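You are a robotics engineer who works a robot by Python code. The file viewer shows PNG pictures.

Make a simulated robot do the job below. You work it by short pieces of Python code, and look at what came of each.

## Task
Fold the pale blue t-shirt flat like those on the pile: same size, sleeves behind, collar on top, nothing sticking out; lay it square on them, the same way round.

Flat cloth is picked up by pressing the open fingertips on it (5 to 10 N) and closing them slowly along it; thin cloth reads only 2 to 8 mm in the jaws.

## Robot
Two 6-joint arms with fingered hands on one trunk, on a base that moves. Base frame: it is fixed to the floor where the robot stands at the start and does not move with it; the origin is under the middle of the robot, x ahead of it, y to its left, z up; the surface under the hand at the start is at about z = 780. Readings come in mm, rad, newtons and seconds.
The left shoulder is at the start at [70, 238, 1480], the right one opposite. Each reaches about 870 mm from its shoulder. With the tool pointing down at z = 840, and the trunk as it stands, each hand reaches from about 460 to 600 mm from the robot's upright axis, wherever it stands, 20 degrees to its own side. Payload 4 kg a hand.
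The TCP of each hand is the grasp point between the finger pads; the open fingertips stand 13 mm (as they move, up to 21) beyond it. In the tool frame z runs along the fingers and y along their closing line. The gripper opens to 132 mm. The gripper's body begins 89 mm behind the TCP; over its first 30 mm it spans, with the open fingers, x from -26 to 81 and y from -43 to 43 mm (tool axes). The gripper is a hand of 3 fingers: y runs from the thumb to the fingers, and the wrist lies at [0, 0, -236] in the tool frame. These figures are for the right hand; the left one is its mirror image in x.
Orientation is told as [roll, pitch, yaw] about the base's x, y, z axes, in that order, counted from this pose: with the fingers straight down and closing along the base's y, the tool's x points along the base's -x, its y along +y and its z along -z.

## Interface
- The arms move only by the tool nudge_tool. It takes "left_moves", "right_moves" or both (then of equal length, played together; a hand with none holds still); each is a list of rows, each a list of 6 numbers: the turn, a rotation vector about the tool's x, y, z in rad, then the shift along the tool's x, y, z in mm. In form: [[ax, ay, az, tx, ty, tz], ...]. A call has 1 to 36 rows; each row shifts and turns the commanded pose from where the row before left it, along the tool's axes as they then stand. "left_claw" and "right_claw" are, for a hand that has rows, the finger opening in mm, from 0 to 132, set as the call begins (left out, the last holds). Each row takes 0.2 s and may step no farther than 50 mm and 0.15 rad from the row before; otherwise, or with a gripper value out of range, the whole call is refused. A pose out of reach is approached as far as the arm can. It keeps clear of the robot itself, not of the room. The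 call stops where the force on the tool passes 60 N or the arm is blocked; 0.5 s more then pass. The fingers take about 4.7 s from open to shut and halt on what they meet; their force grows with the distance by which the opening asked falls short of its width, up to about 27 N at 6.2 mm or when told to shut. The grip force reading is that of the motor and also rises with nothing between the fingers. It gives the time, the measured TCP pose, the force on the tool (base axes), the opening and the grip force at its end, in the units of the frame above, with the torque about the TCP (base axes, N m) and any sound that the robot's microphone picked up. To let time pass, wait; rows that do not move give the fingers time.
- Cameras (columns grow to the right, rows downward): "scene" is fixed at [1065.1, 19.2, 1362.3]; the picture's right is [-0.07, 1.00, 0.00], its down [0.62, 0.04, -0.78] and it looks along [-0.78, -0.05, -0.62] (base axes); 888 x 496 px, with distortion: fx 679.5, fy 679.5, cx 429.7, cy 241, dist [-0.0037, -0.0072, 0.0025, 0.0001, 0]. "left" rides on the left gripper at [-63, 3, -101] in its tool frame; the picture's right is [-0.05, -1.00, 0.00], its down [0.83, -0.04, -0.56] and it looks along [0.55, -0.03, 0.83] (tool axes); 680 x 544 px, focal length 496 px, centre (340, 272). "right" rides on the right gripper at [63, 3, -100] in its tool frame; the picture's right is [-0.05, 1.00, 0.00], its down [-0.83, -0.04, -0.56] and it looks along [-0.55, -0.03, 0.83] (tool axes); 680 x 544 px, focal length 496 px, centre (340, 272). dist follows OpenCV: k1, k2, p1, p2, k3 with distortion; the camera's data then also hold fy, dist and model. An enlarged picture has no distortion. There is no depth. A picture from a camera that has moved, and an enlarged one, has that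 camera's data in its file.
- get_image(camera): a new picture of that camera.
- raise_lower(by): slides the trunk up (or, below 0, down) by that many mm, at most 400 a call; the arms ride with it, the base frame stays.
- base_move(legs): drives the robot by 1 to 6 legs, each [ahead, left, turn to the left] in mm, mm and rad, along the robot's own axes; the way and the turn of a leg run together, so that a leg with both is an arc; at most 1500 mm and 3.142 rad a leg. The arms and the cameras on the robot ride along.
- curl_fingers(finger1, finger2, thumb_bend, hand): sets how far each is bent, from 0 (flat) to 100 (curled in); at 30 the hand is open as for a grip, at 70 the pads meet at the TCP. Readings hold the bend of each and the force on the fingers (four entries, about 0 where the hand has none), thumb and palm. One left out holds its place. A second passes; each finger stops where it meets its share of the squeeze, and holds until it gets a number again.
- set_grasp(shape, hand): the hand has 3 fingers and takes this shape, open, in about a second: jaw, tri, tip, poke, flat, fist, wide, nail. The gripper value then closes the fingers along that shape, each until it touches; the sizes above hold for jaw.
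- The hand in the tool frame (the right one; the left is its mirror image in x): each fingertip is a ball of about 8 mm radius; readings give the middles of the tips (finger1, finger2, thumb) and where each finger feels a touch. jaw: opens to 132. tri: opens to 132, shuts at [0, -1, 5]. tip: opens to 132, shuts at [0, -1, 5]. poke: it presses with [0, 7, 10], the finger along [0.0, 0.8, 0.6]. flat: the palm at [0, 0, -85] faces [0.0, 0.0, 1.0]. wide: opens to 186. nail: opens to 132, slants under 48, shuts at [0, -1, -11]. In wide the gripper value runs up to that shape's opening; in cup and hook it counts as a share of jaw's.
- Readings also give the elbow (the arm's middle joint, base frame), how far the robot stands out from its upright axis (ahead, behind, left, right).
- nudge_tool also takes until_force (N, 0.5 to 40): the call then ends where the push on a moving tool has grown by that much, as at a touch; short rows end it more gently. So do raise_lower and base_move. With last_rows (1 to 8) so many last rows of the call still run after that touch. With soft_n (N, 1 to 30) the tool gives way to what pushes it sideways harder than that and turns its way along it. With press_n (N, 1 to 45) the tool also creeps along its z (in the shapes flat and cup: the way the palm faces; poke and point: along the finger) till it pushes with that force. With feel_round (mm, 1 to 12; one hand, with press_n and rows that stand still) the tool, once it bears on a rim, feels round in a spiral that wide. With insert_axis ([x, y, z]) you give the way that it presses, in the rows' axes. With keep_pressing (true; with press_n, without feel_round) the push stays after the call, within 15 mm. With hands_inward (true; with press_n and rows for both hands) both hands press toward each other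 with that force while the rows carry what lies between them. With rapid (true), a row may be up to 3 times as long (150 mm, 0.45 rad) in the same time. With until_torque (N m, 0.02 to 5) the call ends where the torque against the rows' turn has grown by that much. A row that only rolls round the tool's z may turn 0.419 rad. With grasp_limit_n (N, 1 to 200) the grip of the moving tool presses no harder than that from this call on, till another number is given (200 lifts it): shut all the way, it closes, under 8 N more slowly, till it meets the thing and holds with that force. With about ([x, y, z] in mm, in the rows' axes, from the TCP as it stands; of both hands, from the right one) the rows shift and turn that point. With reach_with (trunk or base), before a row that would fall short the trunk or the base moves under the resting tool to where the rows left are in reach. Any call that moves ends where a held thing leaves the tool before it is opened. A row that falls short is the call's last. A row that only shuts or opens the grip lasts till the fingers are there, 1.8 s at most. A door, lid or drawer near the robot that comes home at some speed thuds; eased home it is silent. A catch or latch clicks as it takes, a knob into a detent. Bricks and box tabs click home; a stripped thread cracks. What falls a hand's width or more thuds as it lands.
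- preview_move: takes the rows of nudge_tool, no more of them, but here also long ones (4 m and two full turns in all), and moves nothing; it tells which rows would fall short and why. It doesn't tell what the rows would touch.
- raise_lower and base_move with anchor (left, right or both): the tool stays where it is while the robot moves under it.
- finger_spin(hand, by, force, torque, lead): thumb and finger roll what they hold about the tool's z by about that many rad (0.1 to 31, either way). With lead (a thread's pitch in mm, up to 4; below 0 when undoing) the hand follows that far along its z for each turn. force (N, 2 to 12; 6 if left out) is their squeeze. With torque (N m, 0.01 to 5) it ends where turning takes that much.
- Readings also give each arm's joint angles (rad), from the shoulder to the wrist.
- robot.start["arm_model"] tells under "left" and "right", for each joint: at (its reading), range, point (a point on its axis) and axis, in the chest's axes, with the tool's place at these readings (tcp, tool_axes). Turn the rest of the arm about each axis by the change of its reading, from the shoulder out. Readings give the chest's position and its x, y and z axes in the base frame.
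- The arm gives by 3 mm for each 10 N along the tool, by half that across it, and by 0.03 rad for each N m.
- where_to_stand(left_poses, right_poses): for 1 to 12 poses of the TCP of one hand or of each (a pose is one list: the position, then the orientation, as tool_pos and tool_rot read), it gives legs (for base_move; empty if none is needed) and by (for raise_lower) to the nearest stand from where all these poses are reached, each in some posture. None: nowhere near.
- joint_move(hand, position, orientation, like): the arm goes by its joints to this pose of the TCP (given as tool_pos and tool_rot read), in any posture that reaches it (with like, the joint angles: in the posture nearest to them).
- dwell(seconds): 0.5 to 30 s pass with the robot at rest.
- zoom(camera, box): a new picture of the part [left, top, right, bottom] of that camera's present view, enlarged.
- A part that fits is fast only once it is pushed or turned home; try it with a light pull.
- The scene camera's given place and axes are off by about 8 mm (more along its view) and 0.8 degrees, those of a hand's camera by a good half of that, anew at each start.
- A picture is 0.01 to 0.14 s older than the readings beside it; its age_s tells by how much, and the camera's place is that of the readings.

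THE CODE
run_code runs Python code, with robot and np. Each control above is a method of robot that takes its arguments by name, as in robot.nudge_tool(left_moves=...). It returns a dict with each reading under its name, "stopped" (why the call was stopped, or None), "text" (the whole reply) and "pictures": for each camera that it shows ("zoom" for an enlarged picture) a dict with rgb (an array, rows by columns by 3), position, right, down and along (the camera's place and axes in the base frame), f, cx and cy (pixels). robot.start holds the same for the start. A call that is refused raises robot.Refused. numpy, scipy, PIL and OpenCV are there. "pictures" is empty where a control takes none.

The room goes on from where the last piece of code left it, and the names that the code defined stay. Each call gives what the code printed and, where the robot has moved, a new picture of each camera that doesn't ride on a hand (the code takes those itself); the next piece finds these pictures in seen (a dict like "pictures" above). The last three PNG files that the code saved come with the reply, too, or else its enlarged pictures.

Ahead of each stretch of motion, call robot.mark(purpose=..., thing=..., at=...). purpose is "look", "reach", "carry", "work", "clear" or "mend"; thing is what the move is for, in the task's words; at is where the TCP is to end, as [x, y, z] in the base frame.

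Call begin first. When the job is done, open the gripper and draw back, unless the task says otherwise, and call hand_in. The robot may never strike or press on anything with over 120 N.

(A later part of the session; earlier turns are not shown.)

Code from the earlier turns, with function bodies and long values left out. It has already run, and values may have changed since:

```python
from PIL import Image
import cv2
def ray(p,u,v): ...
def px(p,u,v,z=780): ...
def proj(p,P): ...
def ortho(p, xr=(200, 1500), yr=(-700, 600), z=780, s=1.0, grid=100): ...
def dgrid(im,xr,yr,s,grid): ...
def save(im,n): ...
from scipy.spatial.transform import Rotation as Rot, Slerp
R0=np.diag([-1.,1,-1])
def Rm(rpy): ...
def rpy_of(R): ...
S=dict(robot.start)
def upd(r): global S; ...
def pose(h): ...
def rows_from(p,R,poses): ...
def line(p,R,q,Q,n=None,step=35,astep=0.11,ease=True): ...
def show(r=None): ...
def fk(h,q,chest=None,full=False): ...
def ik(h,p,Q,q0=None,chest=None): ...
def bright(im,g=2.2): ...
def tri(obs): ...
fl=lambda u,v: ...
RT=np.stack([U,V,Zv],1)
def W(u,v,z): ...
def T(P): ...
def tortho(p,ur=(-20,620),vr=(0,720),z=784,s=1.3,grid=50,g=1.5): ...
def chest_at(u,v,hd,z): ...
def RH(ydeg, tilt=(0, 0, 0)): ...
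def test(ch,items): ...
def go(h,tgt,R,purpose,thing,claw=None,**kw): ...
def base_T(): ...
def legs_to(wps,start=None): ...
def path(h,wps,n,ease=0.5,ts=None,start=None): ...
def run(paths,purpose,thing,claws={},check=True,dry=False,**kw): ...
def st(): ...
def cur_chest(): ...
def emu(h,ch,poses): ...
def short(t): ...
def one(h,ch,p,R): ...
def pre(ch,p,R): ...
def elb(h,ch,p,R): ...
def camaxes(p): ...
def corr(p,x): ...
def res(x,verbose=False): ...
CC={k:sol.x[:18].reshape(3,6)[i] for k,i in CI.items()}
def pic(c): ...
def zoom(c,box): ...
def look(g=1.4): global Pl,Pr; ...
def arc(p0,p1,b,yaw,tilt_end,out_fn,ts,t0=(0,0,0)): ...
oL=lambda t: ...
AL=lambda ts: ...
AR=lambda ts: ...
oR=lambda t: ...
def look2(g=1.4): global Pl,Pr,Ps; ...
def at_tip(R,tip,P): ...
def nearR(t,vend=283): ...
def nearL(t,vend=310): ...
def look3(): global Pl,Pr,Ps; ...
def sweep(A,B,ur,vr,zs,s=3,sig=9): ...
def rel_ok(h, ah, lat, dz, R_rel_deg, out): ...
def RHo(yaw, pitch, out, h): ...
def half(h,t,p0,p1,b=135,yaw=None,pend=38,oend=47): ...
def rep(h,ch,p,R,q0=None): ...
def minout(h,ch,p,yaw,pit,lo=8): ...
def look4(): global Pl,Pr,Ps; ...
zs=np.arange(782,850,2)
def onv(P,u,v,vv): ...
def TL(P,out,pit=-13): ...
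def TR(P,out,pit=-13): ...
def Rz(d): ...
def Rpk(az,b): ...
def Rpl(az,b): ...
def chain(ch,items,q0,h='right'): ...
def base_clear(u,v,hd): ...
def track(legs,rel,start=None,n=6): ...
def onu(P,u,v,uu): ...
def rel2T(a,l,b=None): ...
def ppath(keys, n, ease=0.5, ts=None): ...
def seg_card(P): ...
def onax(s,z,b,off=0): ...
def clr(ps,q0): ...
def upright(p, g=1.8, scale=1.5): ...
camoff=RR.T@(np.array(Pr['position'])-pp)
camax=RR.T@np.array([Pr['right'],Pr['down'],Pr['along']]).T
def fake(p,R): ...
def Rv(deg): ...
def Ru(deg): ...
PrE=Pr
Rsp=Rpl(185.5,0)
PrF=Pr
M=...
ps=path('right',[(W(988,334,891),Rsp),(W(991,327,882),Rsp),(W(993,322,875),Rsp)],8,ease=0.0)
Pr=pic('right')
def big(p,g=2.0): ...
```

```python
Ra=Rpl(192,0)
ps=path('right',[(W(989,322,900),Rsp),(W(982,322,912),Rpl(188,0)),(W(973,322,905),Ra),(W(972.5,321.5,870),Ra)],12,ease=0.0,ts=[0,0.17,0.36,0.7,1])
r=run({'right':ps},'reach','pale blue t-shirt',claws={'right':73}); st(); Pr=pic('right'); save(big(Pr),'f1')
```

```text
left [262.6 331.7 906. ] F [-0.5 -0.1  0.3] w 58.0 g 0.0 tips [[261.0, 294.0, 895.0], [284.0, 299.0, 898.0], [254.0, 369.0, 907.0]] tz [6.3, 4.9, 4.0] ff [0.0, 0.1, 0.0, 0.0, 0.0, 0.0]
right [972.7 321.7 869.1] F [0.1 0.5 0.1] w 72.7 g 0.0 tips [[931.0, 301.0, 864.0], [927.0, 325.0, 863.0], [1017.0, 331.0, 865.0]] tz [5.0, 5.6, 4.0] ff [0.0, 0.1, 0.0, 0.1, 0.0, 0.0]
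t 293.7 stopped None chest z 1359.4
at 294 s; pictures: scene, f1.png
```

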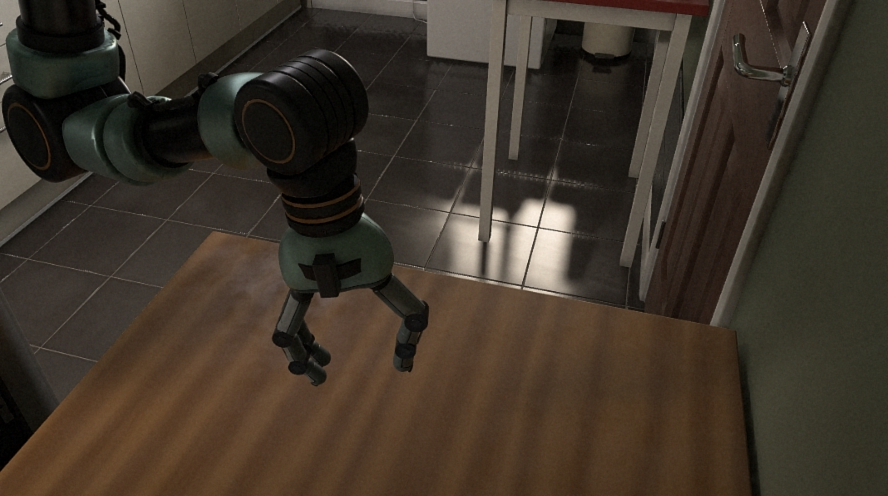

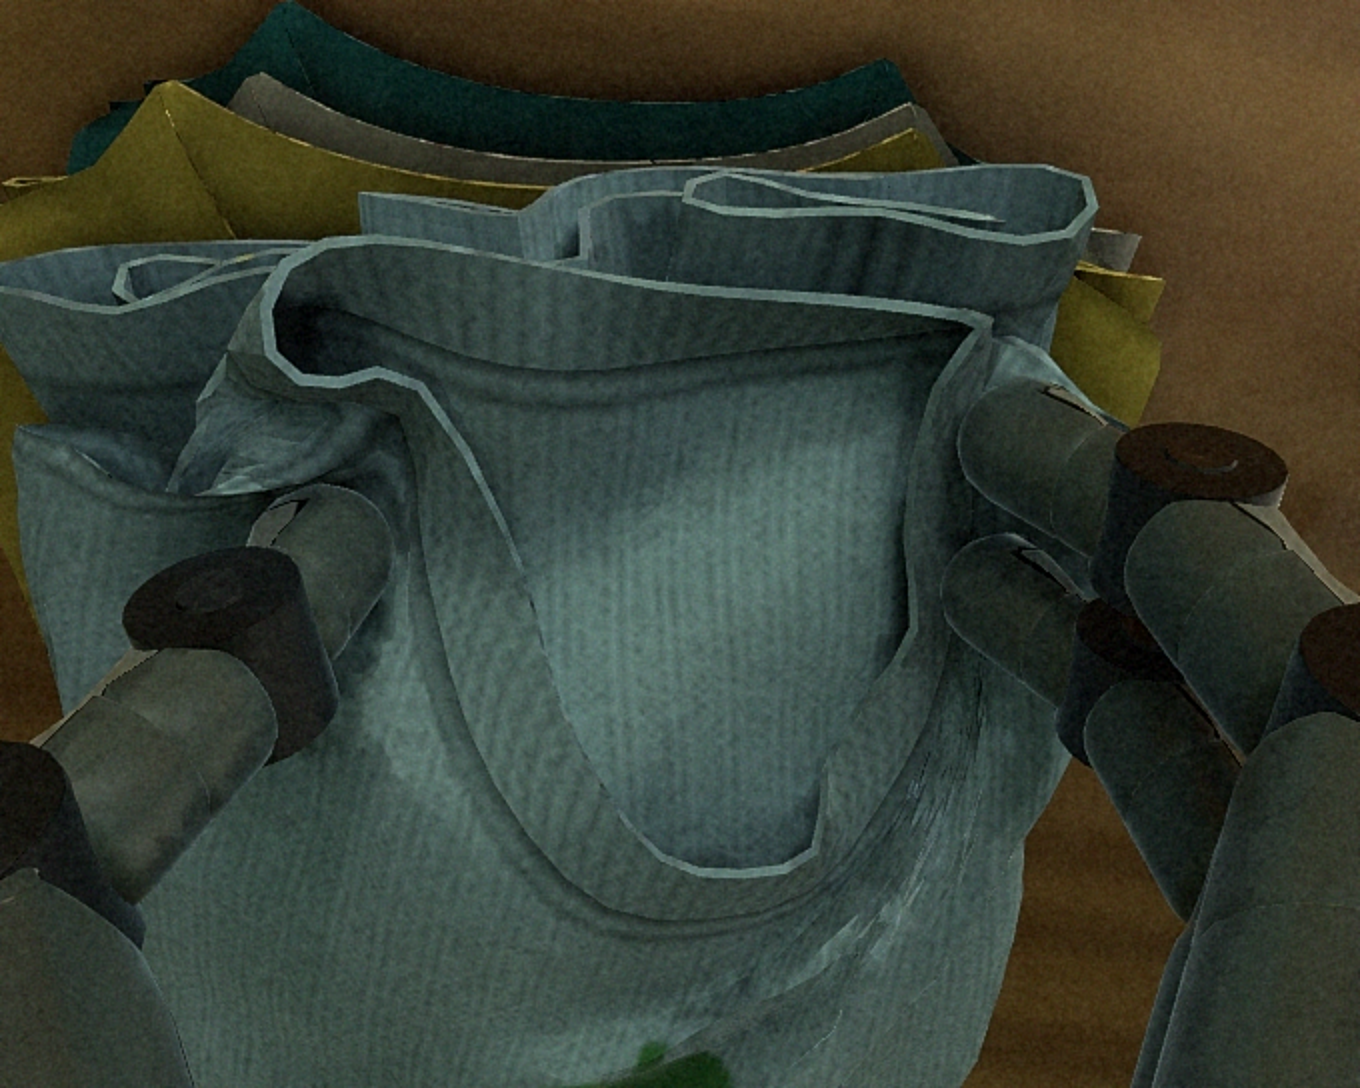

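```python
ps=path('right',[(W(972.5,321.5,861),Ra)],2,ease=0.0)
r=run({'right':ps},'work','pale blue t-shirt'); st()
if S['right_contact_force'][2]<6:
    ps=path('right',[(W(992,313,861),Rpl(184,0))],8,ease=0.0)
    r=run({'right':ps},'work','pale blue t-shirt',claws={'right':118}); st()
Pr=pic('right'); save(big(Pr),'f1')
```

```text
left [262.2 331.5 906.1] F [-0.5 -0.2  0.1] w 58.0 g 0.1 tips [[260.0, 294.0, 895.0], [283.0, 299.0, 898.0], [253.0, 369.0, 907.0]] tz [6.3, 4.9, 4.0] ff [0.0, 0.1, 0.0, 0.1, 0.0, 0.0]
right [973.  321.3 863.7] F [0.1 1.3 5.4] w 72.7 g 0.1 tips [[932.0, 300.0, 858.0], [927.0, 324.0, 859.0], [1017.0, 331.0, 860.0]] tz [5.0, 4.7, 4.0] ff [0.0, 0.0, 0.1, 0.1, 0.1, 0.0]
t 294.4 stopped None chest z 1359.5
left [262.2 331.7 905.8] F [-0.5 -0.1 -0.1] w 58.0 g 0.1 tips [[260.0, 294.0, 894.0], [283.0, 299.0, 898.0], [253.0, 369.0, 906.0]] tz [6.3, 4.9, 4.0] ff [0.0, 0.0, 0.0, 0.0, 0.0, 0.0]
right [991.5 313.6 859.6] F [-0.6  0.9  1.6] w 95.8 g 2.2 tips [[938.0, 298.0, 852.0], [936.0, 321.0, 852.0], [1043.0, 317.0, 855.0]] tz [6.8, 6.9, 4.8] ff [0.0, 0.0, 0.1, 0.1, 0.1, 0.0]
t 296.5 stopped None chest z 1359.3
at 297 s; pictures: scene, f1.png
```

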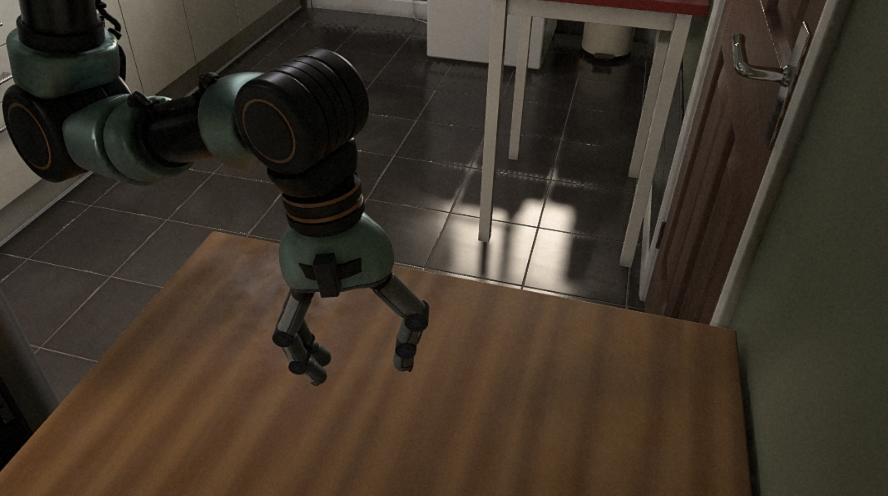

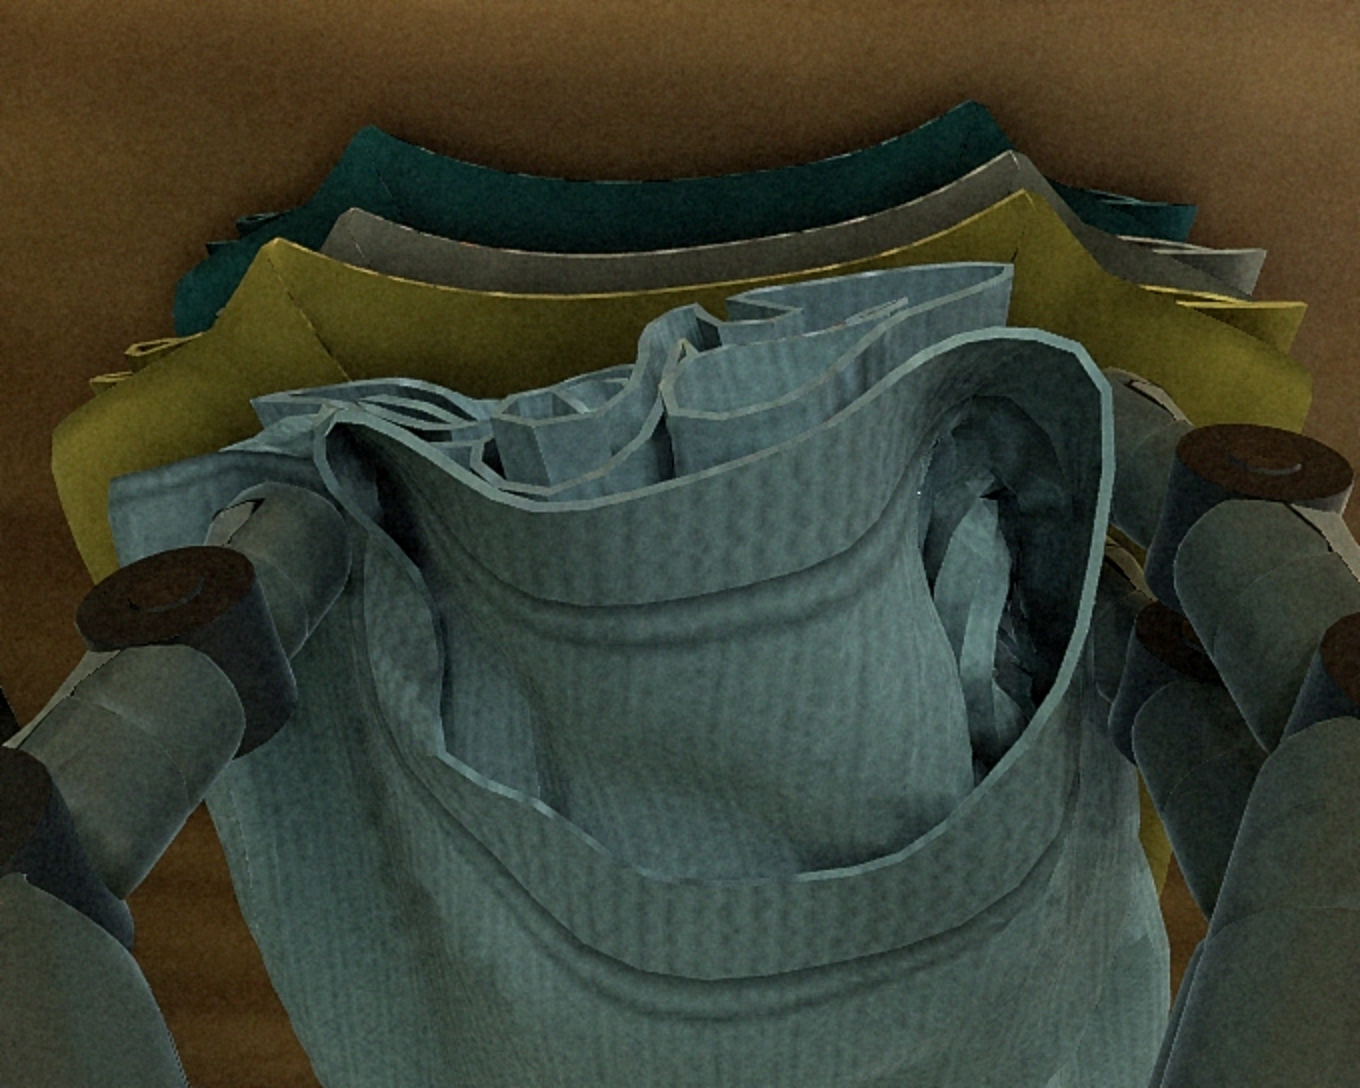

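```python
print(S['text'])
g=robot.get_image(camera='right'); print(g['text'][:900])
Pr=corr(g['pictures']['right'],CC['right']); PrH=Pr; save(big(Pr,2.3),'f1')
for k,(x,y) in {'near hem':(1012,265),'far hem':(252,400),'far sh outer':(110,478),'near side':(1140,780),'near side2':(1168,1000),'far side':(205,800),'far side2':(320,1080),'V':(740,880),'y near peak':(1027,192),'y far peak':(275,240),'y near corner':(1305,303),'y far corner':(55,430)}.items():
    print(k,[T(px(Pr,x/2,y/2,z)).round() for z in (835,850,865,880)])
```

```text
time: 296.5
left_tool_pos: [653.4, -66.2, 905.8]
left_tool_rot: [-0.117, 0.077, -3.121]
left_contact_force: [-0.5, 0.0, -0.1]
left_torque: [-0.05, -0.05, 0.02]
left_grip_width: 58.0
left_grasp_force: 0.1
left_shape: jaw
left_bend: [52.0, 52.0, 53.0]
left_finger forces: [0.0, 0.0, 0.0, 0.0, 0.0, 0.0]
left_fingertips: [[-11.5, 36.9, 6.3], [12.2, 37.6, 4.9], [0.1, -38.5, 4.0]]
left_joint angles: [-0.274, -0.113, 0.0, 2.25, -0.108, -1.829, -2.628]
left_elbow: [491.0, -362.0, 1045.0]
right_tool_pos: [1362.4, -238.0, 859.6]
right_tool_rot: [-0.007, -0.002, 1.433]
right_contact_force: [-0.4, 1.0, 1.6]
right_torque: [-0.05, -0.07, 0.01]
right_grip_width: 95.8
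right_grasp_force: 2.2
right_shape: jaw
right_bend: [41.0, 41.0, 44.0]
right_finger forces: [0.0, 0.0, 0.1, 0.1, 0.1, 0.0]
right_fingertips: [[11.9, 55.0, 6.8], [-12.0, 55.1, 6.9], [0.2, -51.2, 4.8]]
right_joint angles: [0.717, 0.41, 0.0, 0.703, 0.304, -1.461, -2.306]
right_elbow: [1116.0, -433.0, 1158.0]
right joints allow a turn about the tool's z of: [5.236, -0.698]
trunk travel left (down, up): [-805.0, 135.0]
robot x, y, heading: [654.6, -481.3, 1.004]
stands out: [630.0, 260.0, 300.0, 540.0]
chest position: [655.5, -477.7, 1359.3]
chest axes: [[0.5332, 0.846, -0.0019], [-0.846, 0.5332, 0.0002], [0.0012, 0.0015, 1.0]]
taken
near hem [array([948., 283., 835.]), array([953., 278., 850.]), array([959., 273., 865.]), array([964., 269., 880.])]
far hem [array([1052.,  305.,  835.]), array([1045.,  298.,  850.]), array([1038.,  290.,  865.]), array([1031.,  283.,  880.])]
far sh outer [array([1076.,  319.,  835.]), array([1066.,  310.,  850.]), array([1057.,  301.,  865.]), array([1047.,  292.,  880.])]
near side [array([903., 380., 835.]), array([914., 363., 850.]), array([924., 347., 865.]), array([935., 331., 880.])]
near side2 [array([876., 451., 835.]), array([890., 427., 850.]), array([903., 402., 865.]), array([917., 377., 880.])]
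far side [array([1079.,  389.,  835.]), array([1069.,  372.,  850.]), array([1059.,  355.,  865.]), array([1049.,  338.,  880.])]
far side2 [array([1075.,  491.,  835.]), array([1065.,  461.,  850.]), array([1056.,  432.,  865.]), array([1046.,  403.,  880.])]
V [array([976., 411., 835.]), array([978., 391., 850.]), array([980., 371., 865.]), array([982., 351., 880.])]
y near peak [array([948., 274., 835.]), array([953., 270., 850.]), array([959., 266., 865.]), array([964., 262., 880.])]
y far peak [array([1044.,  282.,  835.]), array([1038.,  278.,  850.]), array([1032.,  273.,  865.]), array([1026.,  268.,  880.])]
y near corner [array([908., 287., 835.]), array([918., 282., 850.]), array([928., 277., 865.]), array([938., 271., 880.])]
y far corner [array([1081.,  311.,  835.]), array([1071.,  303.,  850.]), array([1061.,  295.,  865.]), array([1050.,  287.,  880.])]
at 297 s; pictures: f1.png
```

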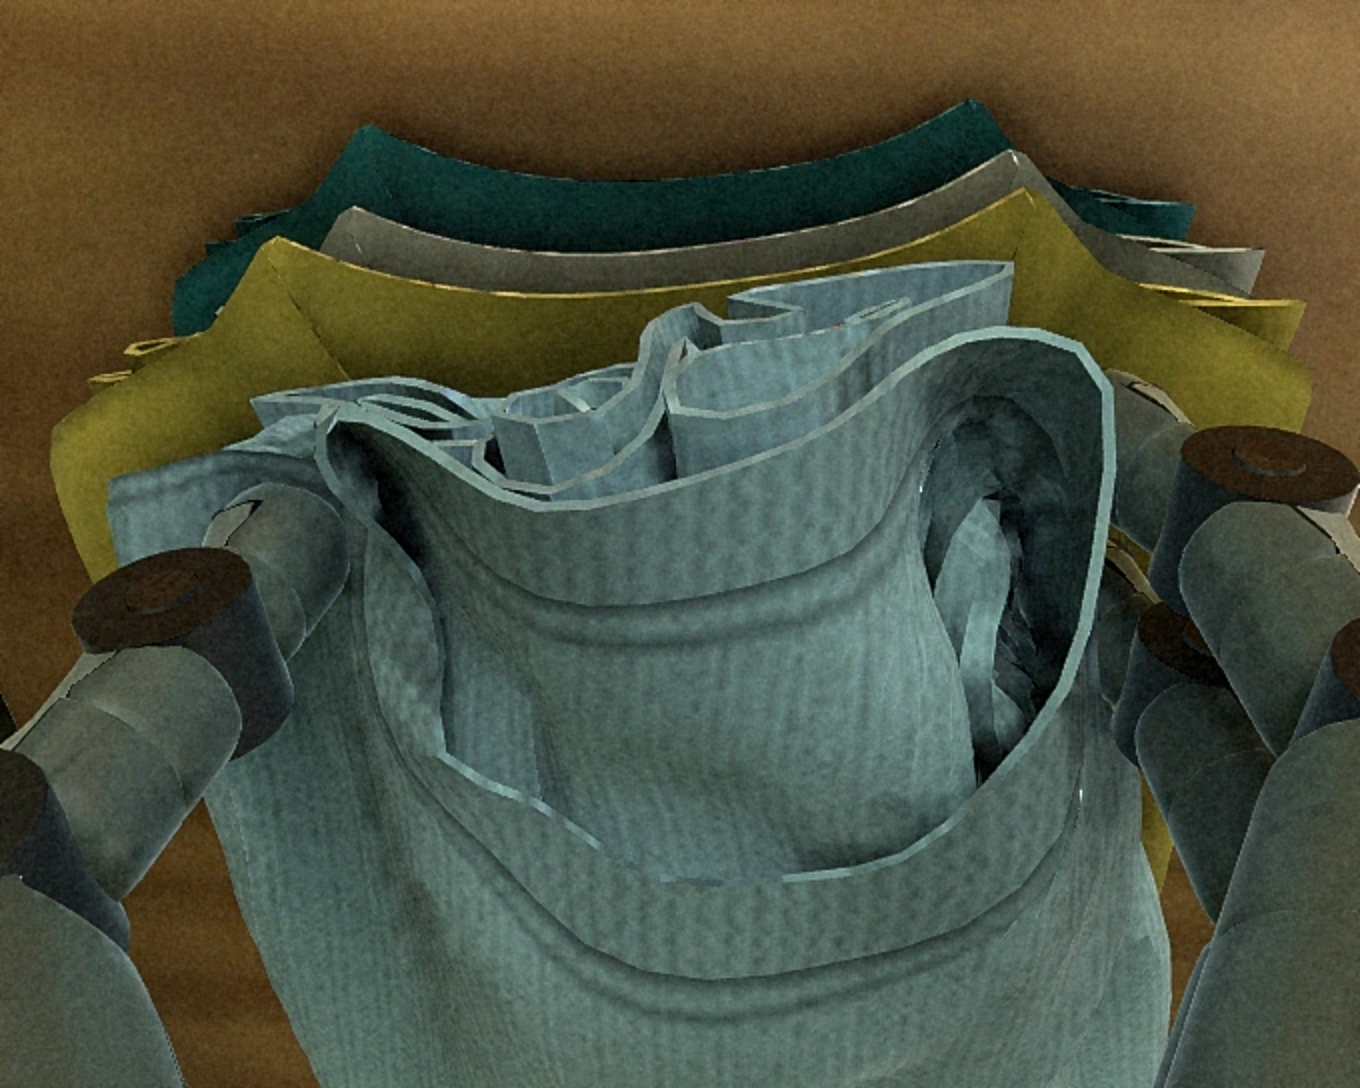

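```python
ps=path('right',[(W(991,314,885),Rpl(184,0)),(W(988,332,960),Rsp)],7,ease=0.5)
r=run({'right':ps},'mend','pale blue t-shirt'); st(); Pr=pic('right'); PrI=Pr; save(big(Pr,2.1),'f1')
im=tortho(Pr,(850,1130),(240,540),z=860,s=3,grid=50,g=2.0); save(im,'o1')
```

```text
left [262.7 331.8 906. ] F [-0.2  0.1 -0.5] w 58.0 g 0.0 tips [[261.0, 294.0, 895.0], [284.0, 299.0, 898.0], [254.0, 369.0, 907.0]] tz [6.3, 4.9, 4.0] ff [0.0, 0.0, 0.1, 0.0, 0.0, 0.0]
right [989.4 331.2 958.7] F [ 0.1  0.5 -0.8] w 116.6 g 0.2 tips [[924.0, 312.0, 954.0], [921.0, 337.0, 954.0], [1059.0, 338.0, 954.0]] tz [5.2, 5.5, 3.6] ff [0.0, 0.0, 0.1, 0.1, 0.0, 0.1]
t 298.9 stopped None chest z 1359.4
at 299 s; pictures: scene, f1.png, o1.png
```

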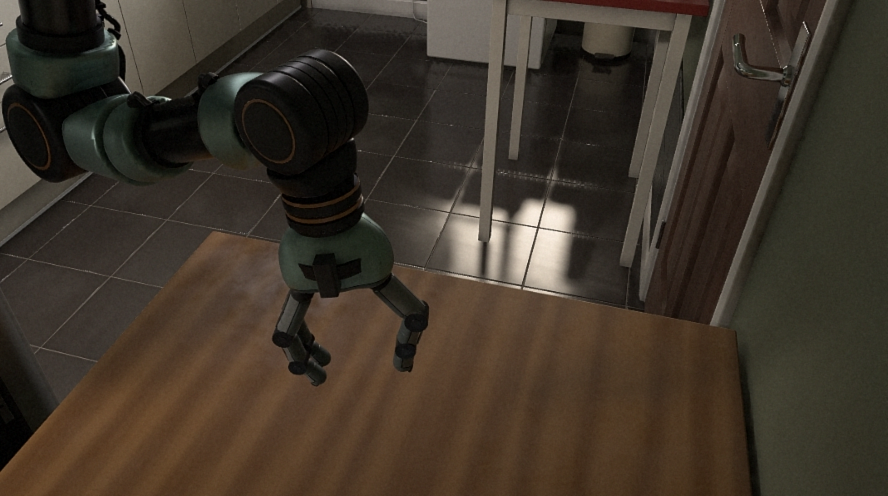

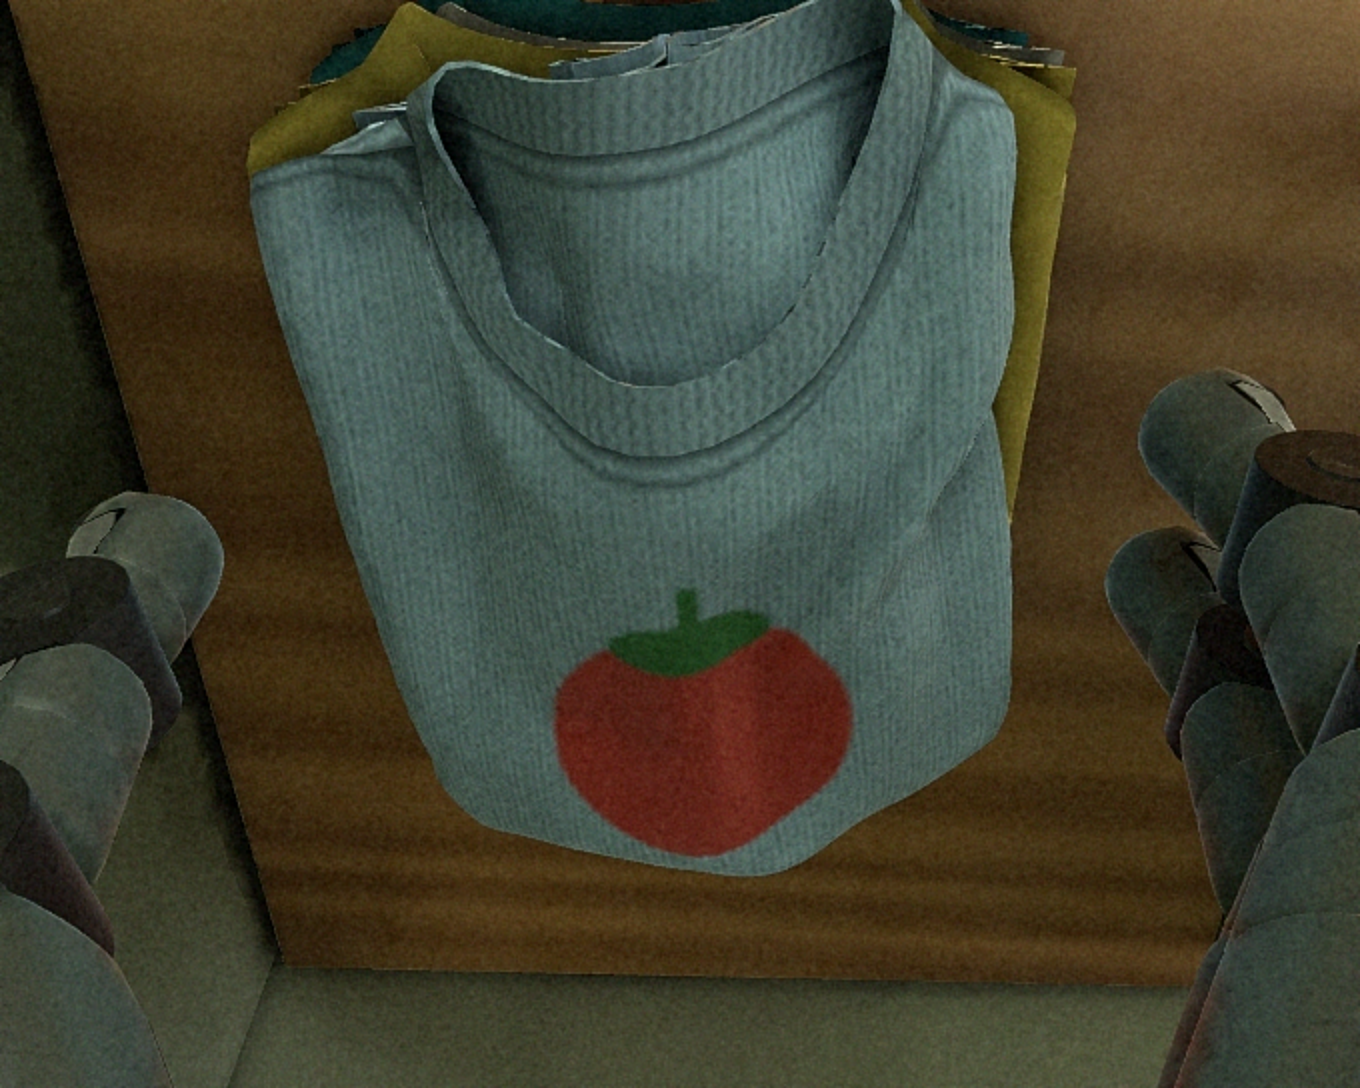

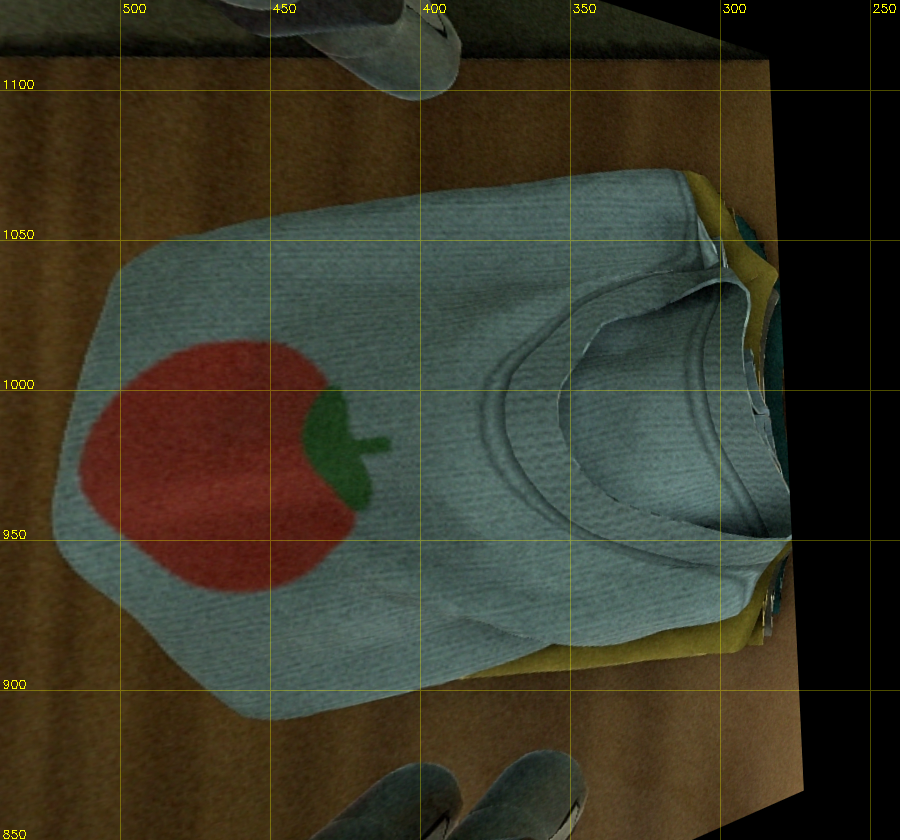

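```python
Rm=Ru(12)@Rsp
print((RT.T@Rm[:,2]).round(2))
ps=path('right',[(W(994,285,950),Rm)],4,ease=0.5)
r=run({'right':ps},'look','pale blue t-shirt'); st(); Pr=pic('right'); PrJ=Pr; save(big(Pr,2.1),'f1')
zs=np.arange(828,912,2)
Z,Cf=sweep(PrI,PrJ,(870,1100),(260,540),zs,s=3,sig=10)
import matplotlib; matplotlib.use('Agg'); import matplotlib.pyplot as plt
def showZ(Z,Cf,ur,vr,name='h1',thr=0.35):
    fig,a=plt.subplots(figsize=(10,8)); m=a.imshow(np.where(Cf>thr,Z,np.nan),extent=[vr[1],vr[0],ur[0],ur[1]],cmap='turbo',vmin=828,vmax=905); plt.colorbar(m); a.grid(alpha=.3); fig.tight_layout(); fig.savefig(name+'.png',dpi=90); plt.close(fig)
showZ(Z,Cf,(870,1100),(260,540))
```

```text
[ 0.    0.21 -0.98]
Traceback (most recent call last):
  File "code138", line 3, in <module>
    ps=path('right',[(W(994,285,950),Rm)],4,ease=0.5)
  File "code19", line 4, in path
    p,R=pose(h) if start is None else start
        ~~~~^^^
  File "code4", line 11, in pose
    def pose(h): return np.array(S[h+'_tool_pos'],float),Rm(S[h+'_tool_rot'])
                                                         ~~^^^^^^^^^^^^^^^^^^
TypeError: 'numpy.ndarray' object is not callable
at 299 s; pictures: none, as the robot has not moved
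```

```python
def Rm(rpy): return Rot.from_euler('xyz',rpy).as_matrix()@R0
assert np.allclose(R0,np.diag([-1.,1,-1])), R0
print(np.abs(pose('right')[1]-Rsp).max())
Rlook=Ru(12)@Rsp
ps=path('right',[(W(994,285,950),Rlook)],4,ease=0.5)
r=run({'right':ps},'look','pale blue t-shirt'); st(); Pr=pic('right'); PrJ=Pr; save(big(Pr,2.1),'f1')
zs=np.arange(828,912,2)
Z,Cf=sweep(PrI,PrJ,(870,1100),(260,540),zs,s=3,sig=10)
def showZ(Z,Cf,ur,vr,name='h1',thr=0.35,s=3):
    g=np.clip((Z-828)/(905-828),0,1); im=cv2.applyColorMap((g*255).astype(np.uint8),cv2.COLORMAP_TURBO)[...,::-1].copy(); im[Cf<thr]=40
    im=dgrid(im,ur,vr,s,50); im=np.ascontiguousarray(im)
    for u in np.arange(ur[0]+15,ur[1],25):
        for v in np.arange(vr[0]+15,vr[1],25):
            i,j=int((ur[1]-u)*s),int((vr[1]-v)*s)
            if Cf[i,j]>thr: cv2.putText(im,str(int(Z[i,j])),(j-14,i+4),cv2.FONT_HERSHEY_SIMPLEX,0.45,(0,0,0),1,cv2.LINE_AA)
    save(im,name)
showZ(Z,Cf,(870,1100),(260,540))
```

```text
0.010281279949066713
left [262.9 331.8 906. ] F [-0.7 -0.2 -0.2] w 58.0 g 0.2 tips [[261.0, 294.0, 895.0], [284.0, 299.0, 898.0], [254.0, 369.0, 907.0]] tz [6.3, 4.9, 4.0] ff [0.0, 0.1, 0.1, 0.0, 0.0, 0.0]
right [994.1 285.2 949.9] F [ 0.2  0.9 -0.4] w 116.6 g 0.1 tips [[928.0, 268.0, 941.0], [926.0, 292.0, 946.0], [1063.0, 292.0, 948.0]] tz [5.2, 5.5, 3.6] ff [0.0, 0.0, 0.0, 0.0, 0.1, 0.0]
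t 300.3 stopped None chest z 1359.4
at 300 s; pictures: scene, f1.png, h1.png
```

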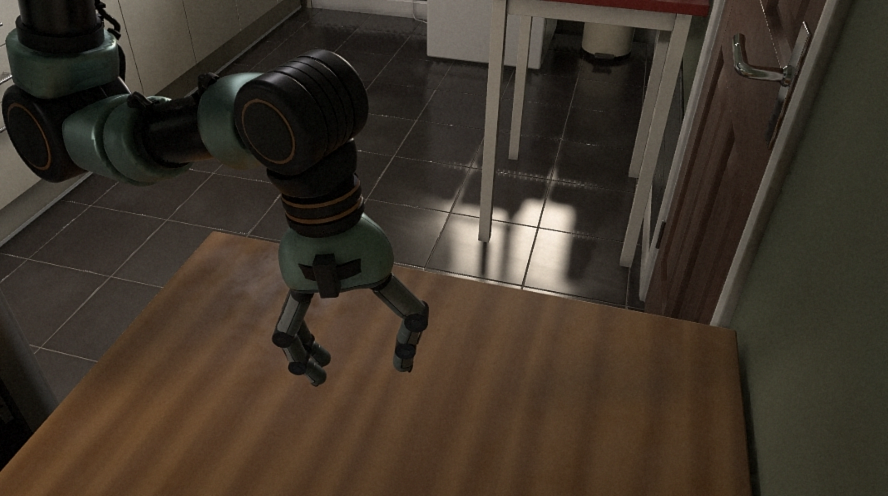

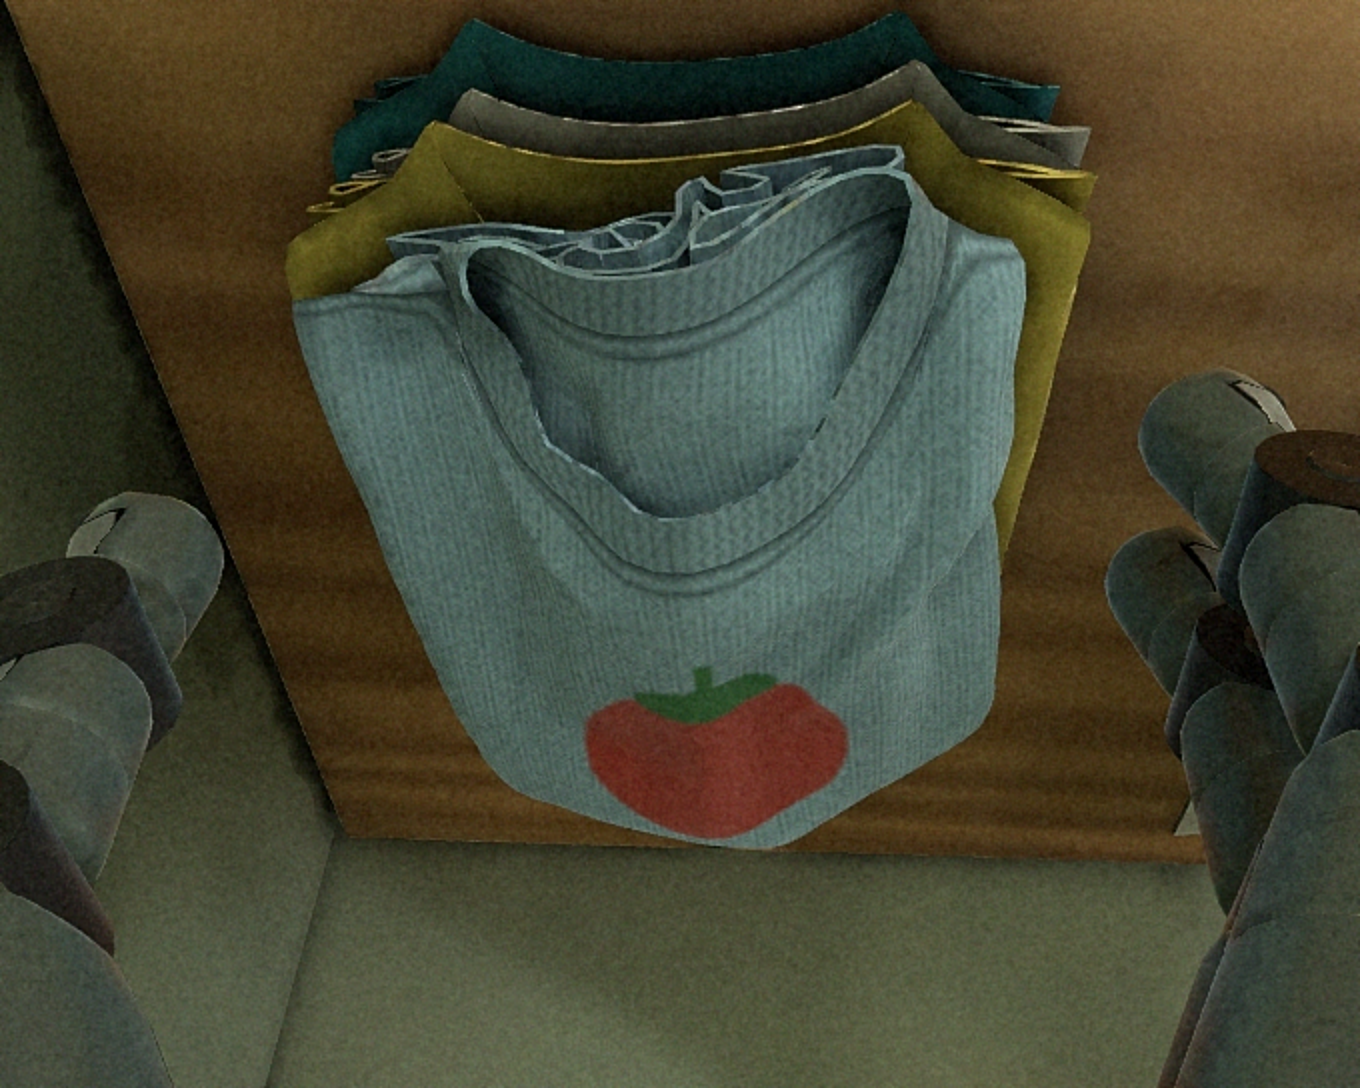

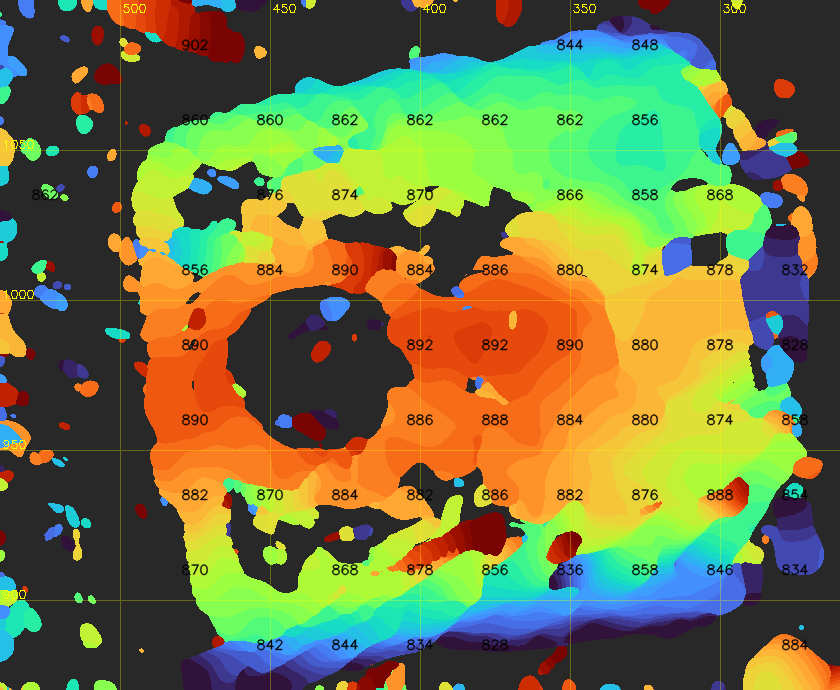

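```python
for b in (30,40,45,50):
    print(b); clr([(W(997,238,880),Ru(b)@Rsp)],S['right_joint angles'])
    f=fake(W(997,238,880),Ru(b)@Rsp); print('  cam',T(f['position']).round(),[tuple(np.round(proj(f,W(*c))).astype(int).tolist()) for c in [(908,288,835),(1087,300,835),(997,290,880),(980,480,895)]])
# finger geometry from pictures (tool frame)
def toolpt(x,y,xplane):
    d=camax@np.array([(x-340)/496,(y-272)/496,1]); t=(xplane-camoff[0])/d[0]; return (camoff+d*t).round(1)
print('open111 k1',toolpt(57/2,600/2,9))
print('open69 k1',toolpt(218/2,595/2,9))
print('open26 k1',toolpt(378/2,577/2,9),'k2',toolpt(78/2,772/2,10))
print('shut k2',toolpt(113,375,10),'k1',toolpt(250,287,9))
print('f open111 k1',toolpt(1325/2,468/2,21),'open69',toolpt(1190/2,457/2,21))
```

```text
30
[997. 238. 880.] e 0.0 m 0.74 card 217.0 el [ 831. -144. 1145.] wr [ 997.  120. 1085.] [-0.    0.84  1.38  1.13 -0.99 -2.26]
  cam [999. 124. 934.] [(561, 236), (108, 233), (329, 341), (347, 449)]
40
[997. 238. 880.] e 0.0 m 0.59 card 217.0 el [ 832. -168. 1152.] wr [ 997.   86. 1061.] [-0.12  0.88  1.38  1.37 -0.76 -2.41]
  cam [999. 116. 913.] [(567, 207), (105, 199), (330, 315), (348, 387)]
45
[997. 238. 880.] e 0.0 m 0.45 card 217.0 el [ 830. -176. 1153.] wr [ 997.   71. 1047.] [-0.16  0.88  1.36  1.52 -0.66 -2.55]
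  cam [999. 114. 902.] [(572, 192), (103, 182), (330, 303), (349, 357)]
50
[997. 238. 880.] e 0.0 m 0.27 card 217.0 el [ 826. -181. 1152.] wr [ 997.   57. 1032.] [-0.18  0.87  1.33  1.71 -0.59 -2.73]
  cam [999. 112. 891.] [(577, 178), (100, 166), (331, 290), (349, 328)]
open111 k1 [  9.  -66.3 -17.1]
open69 k1 [  9.  -48.4 -17.3]
open26 k1 [  9.  -31.4 -15.1] k2 [ 10.  -50.  -43.8]
shut k2 [ 10.  -37.9 -41.8] k1 [  9.  -17.8 -15.5]
f open111 k1 [ 21.   65.1 -20. ] open69 [ 21.   53.5 -16.9]
at 300 s; pictures: none, as the robot has not moved
```

```python
ps=path('right',[(W(996,253,922),Ru(29)@Rsp),(W(997,238,880),Ru(45)@Rsp)],7,ease=0.5)
r=run({'right':ps},'reach','pale blue t-shirt'); st(); Pr=pic('right'); PrK=Pr
save(big(Pr,2.1)[::-1,::-1].copy(),'f1')
zK=zoom('right',[330,130,600,346]); save(np.array(Image.fromarray(bright(zK['rgb'],2.3)[::-1,::-1].copy()).resize((1360,1088),Image.BICUBIC)),'z1')
zK2=zoom('right',[90,130,360,346]); save(np.array(Image.fromarray(bright(zK2['rgb'],2.3)[::-1,::-1].copy()).resize((1360,1088),Image.BICUBIC)),'z2')
```

```text
left [263.  331.6 906.2] F [-0.7 -0.2 -0.5] w 58.0 g 0.0 tips [[261.0, 294.0, 895.0], [284.0, 299.0, 898.0], [254.0, 369.0, 907.0]] tz [6.3, 4.9, 4.0] ff [0.0, 0.1, 0.0, 0.0, 0.1, 0.1]
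right [996.9 237.2 880.2] F [-0.   0.5 -0.6] w 116.6 g 0.1 tips [[931.0, 228.0, 863.0], [929.0, 245.0, 880.0], [1066.0, 245.0, 883.0]] tz [5.2, 5.5, 3.6] ff [0.0, 0.0, 0.0, 0.1, 0.0, 0.1]
t 302.1 stopped None chest z 1359.4
at 302 s; pictures: scene, f1.png, z1.png, z2.png
```

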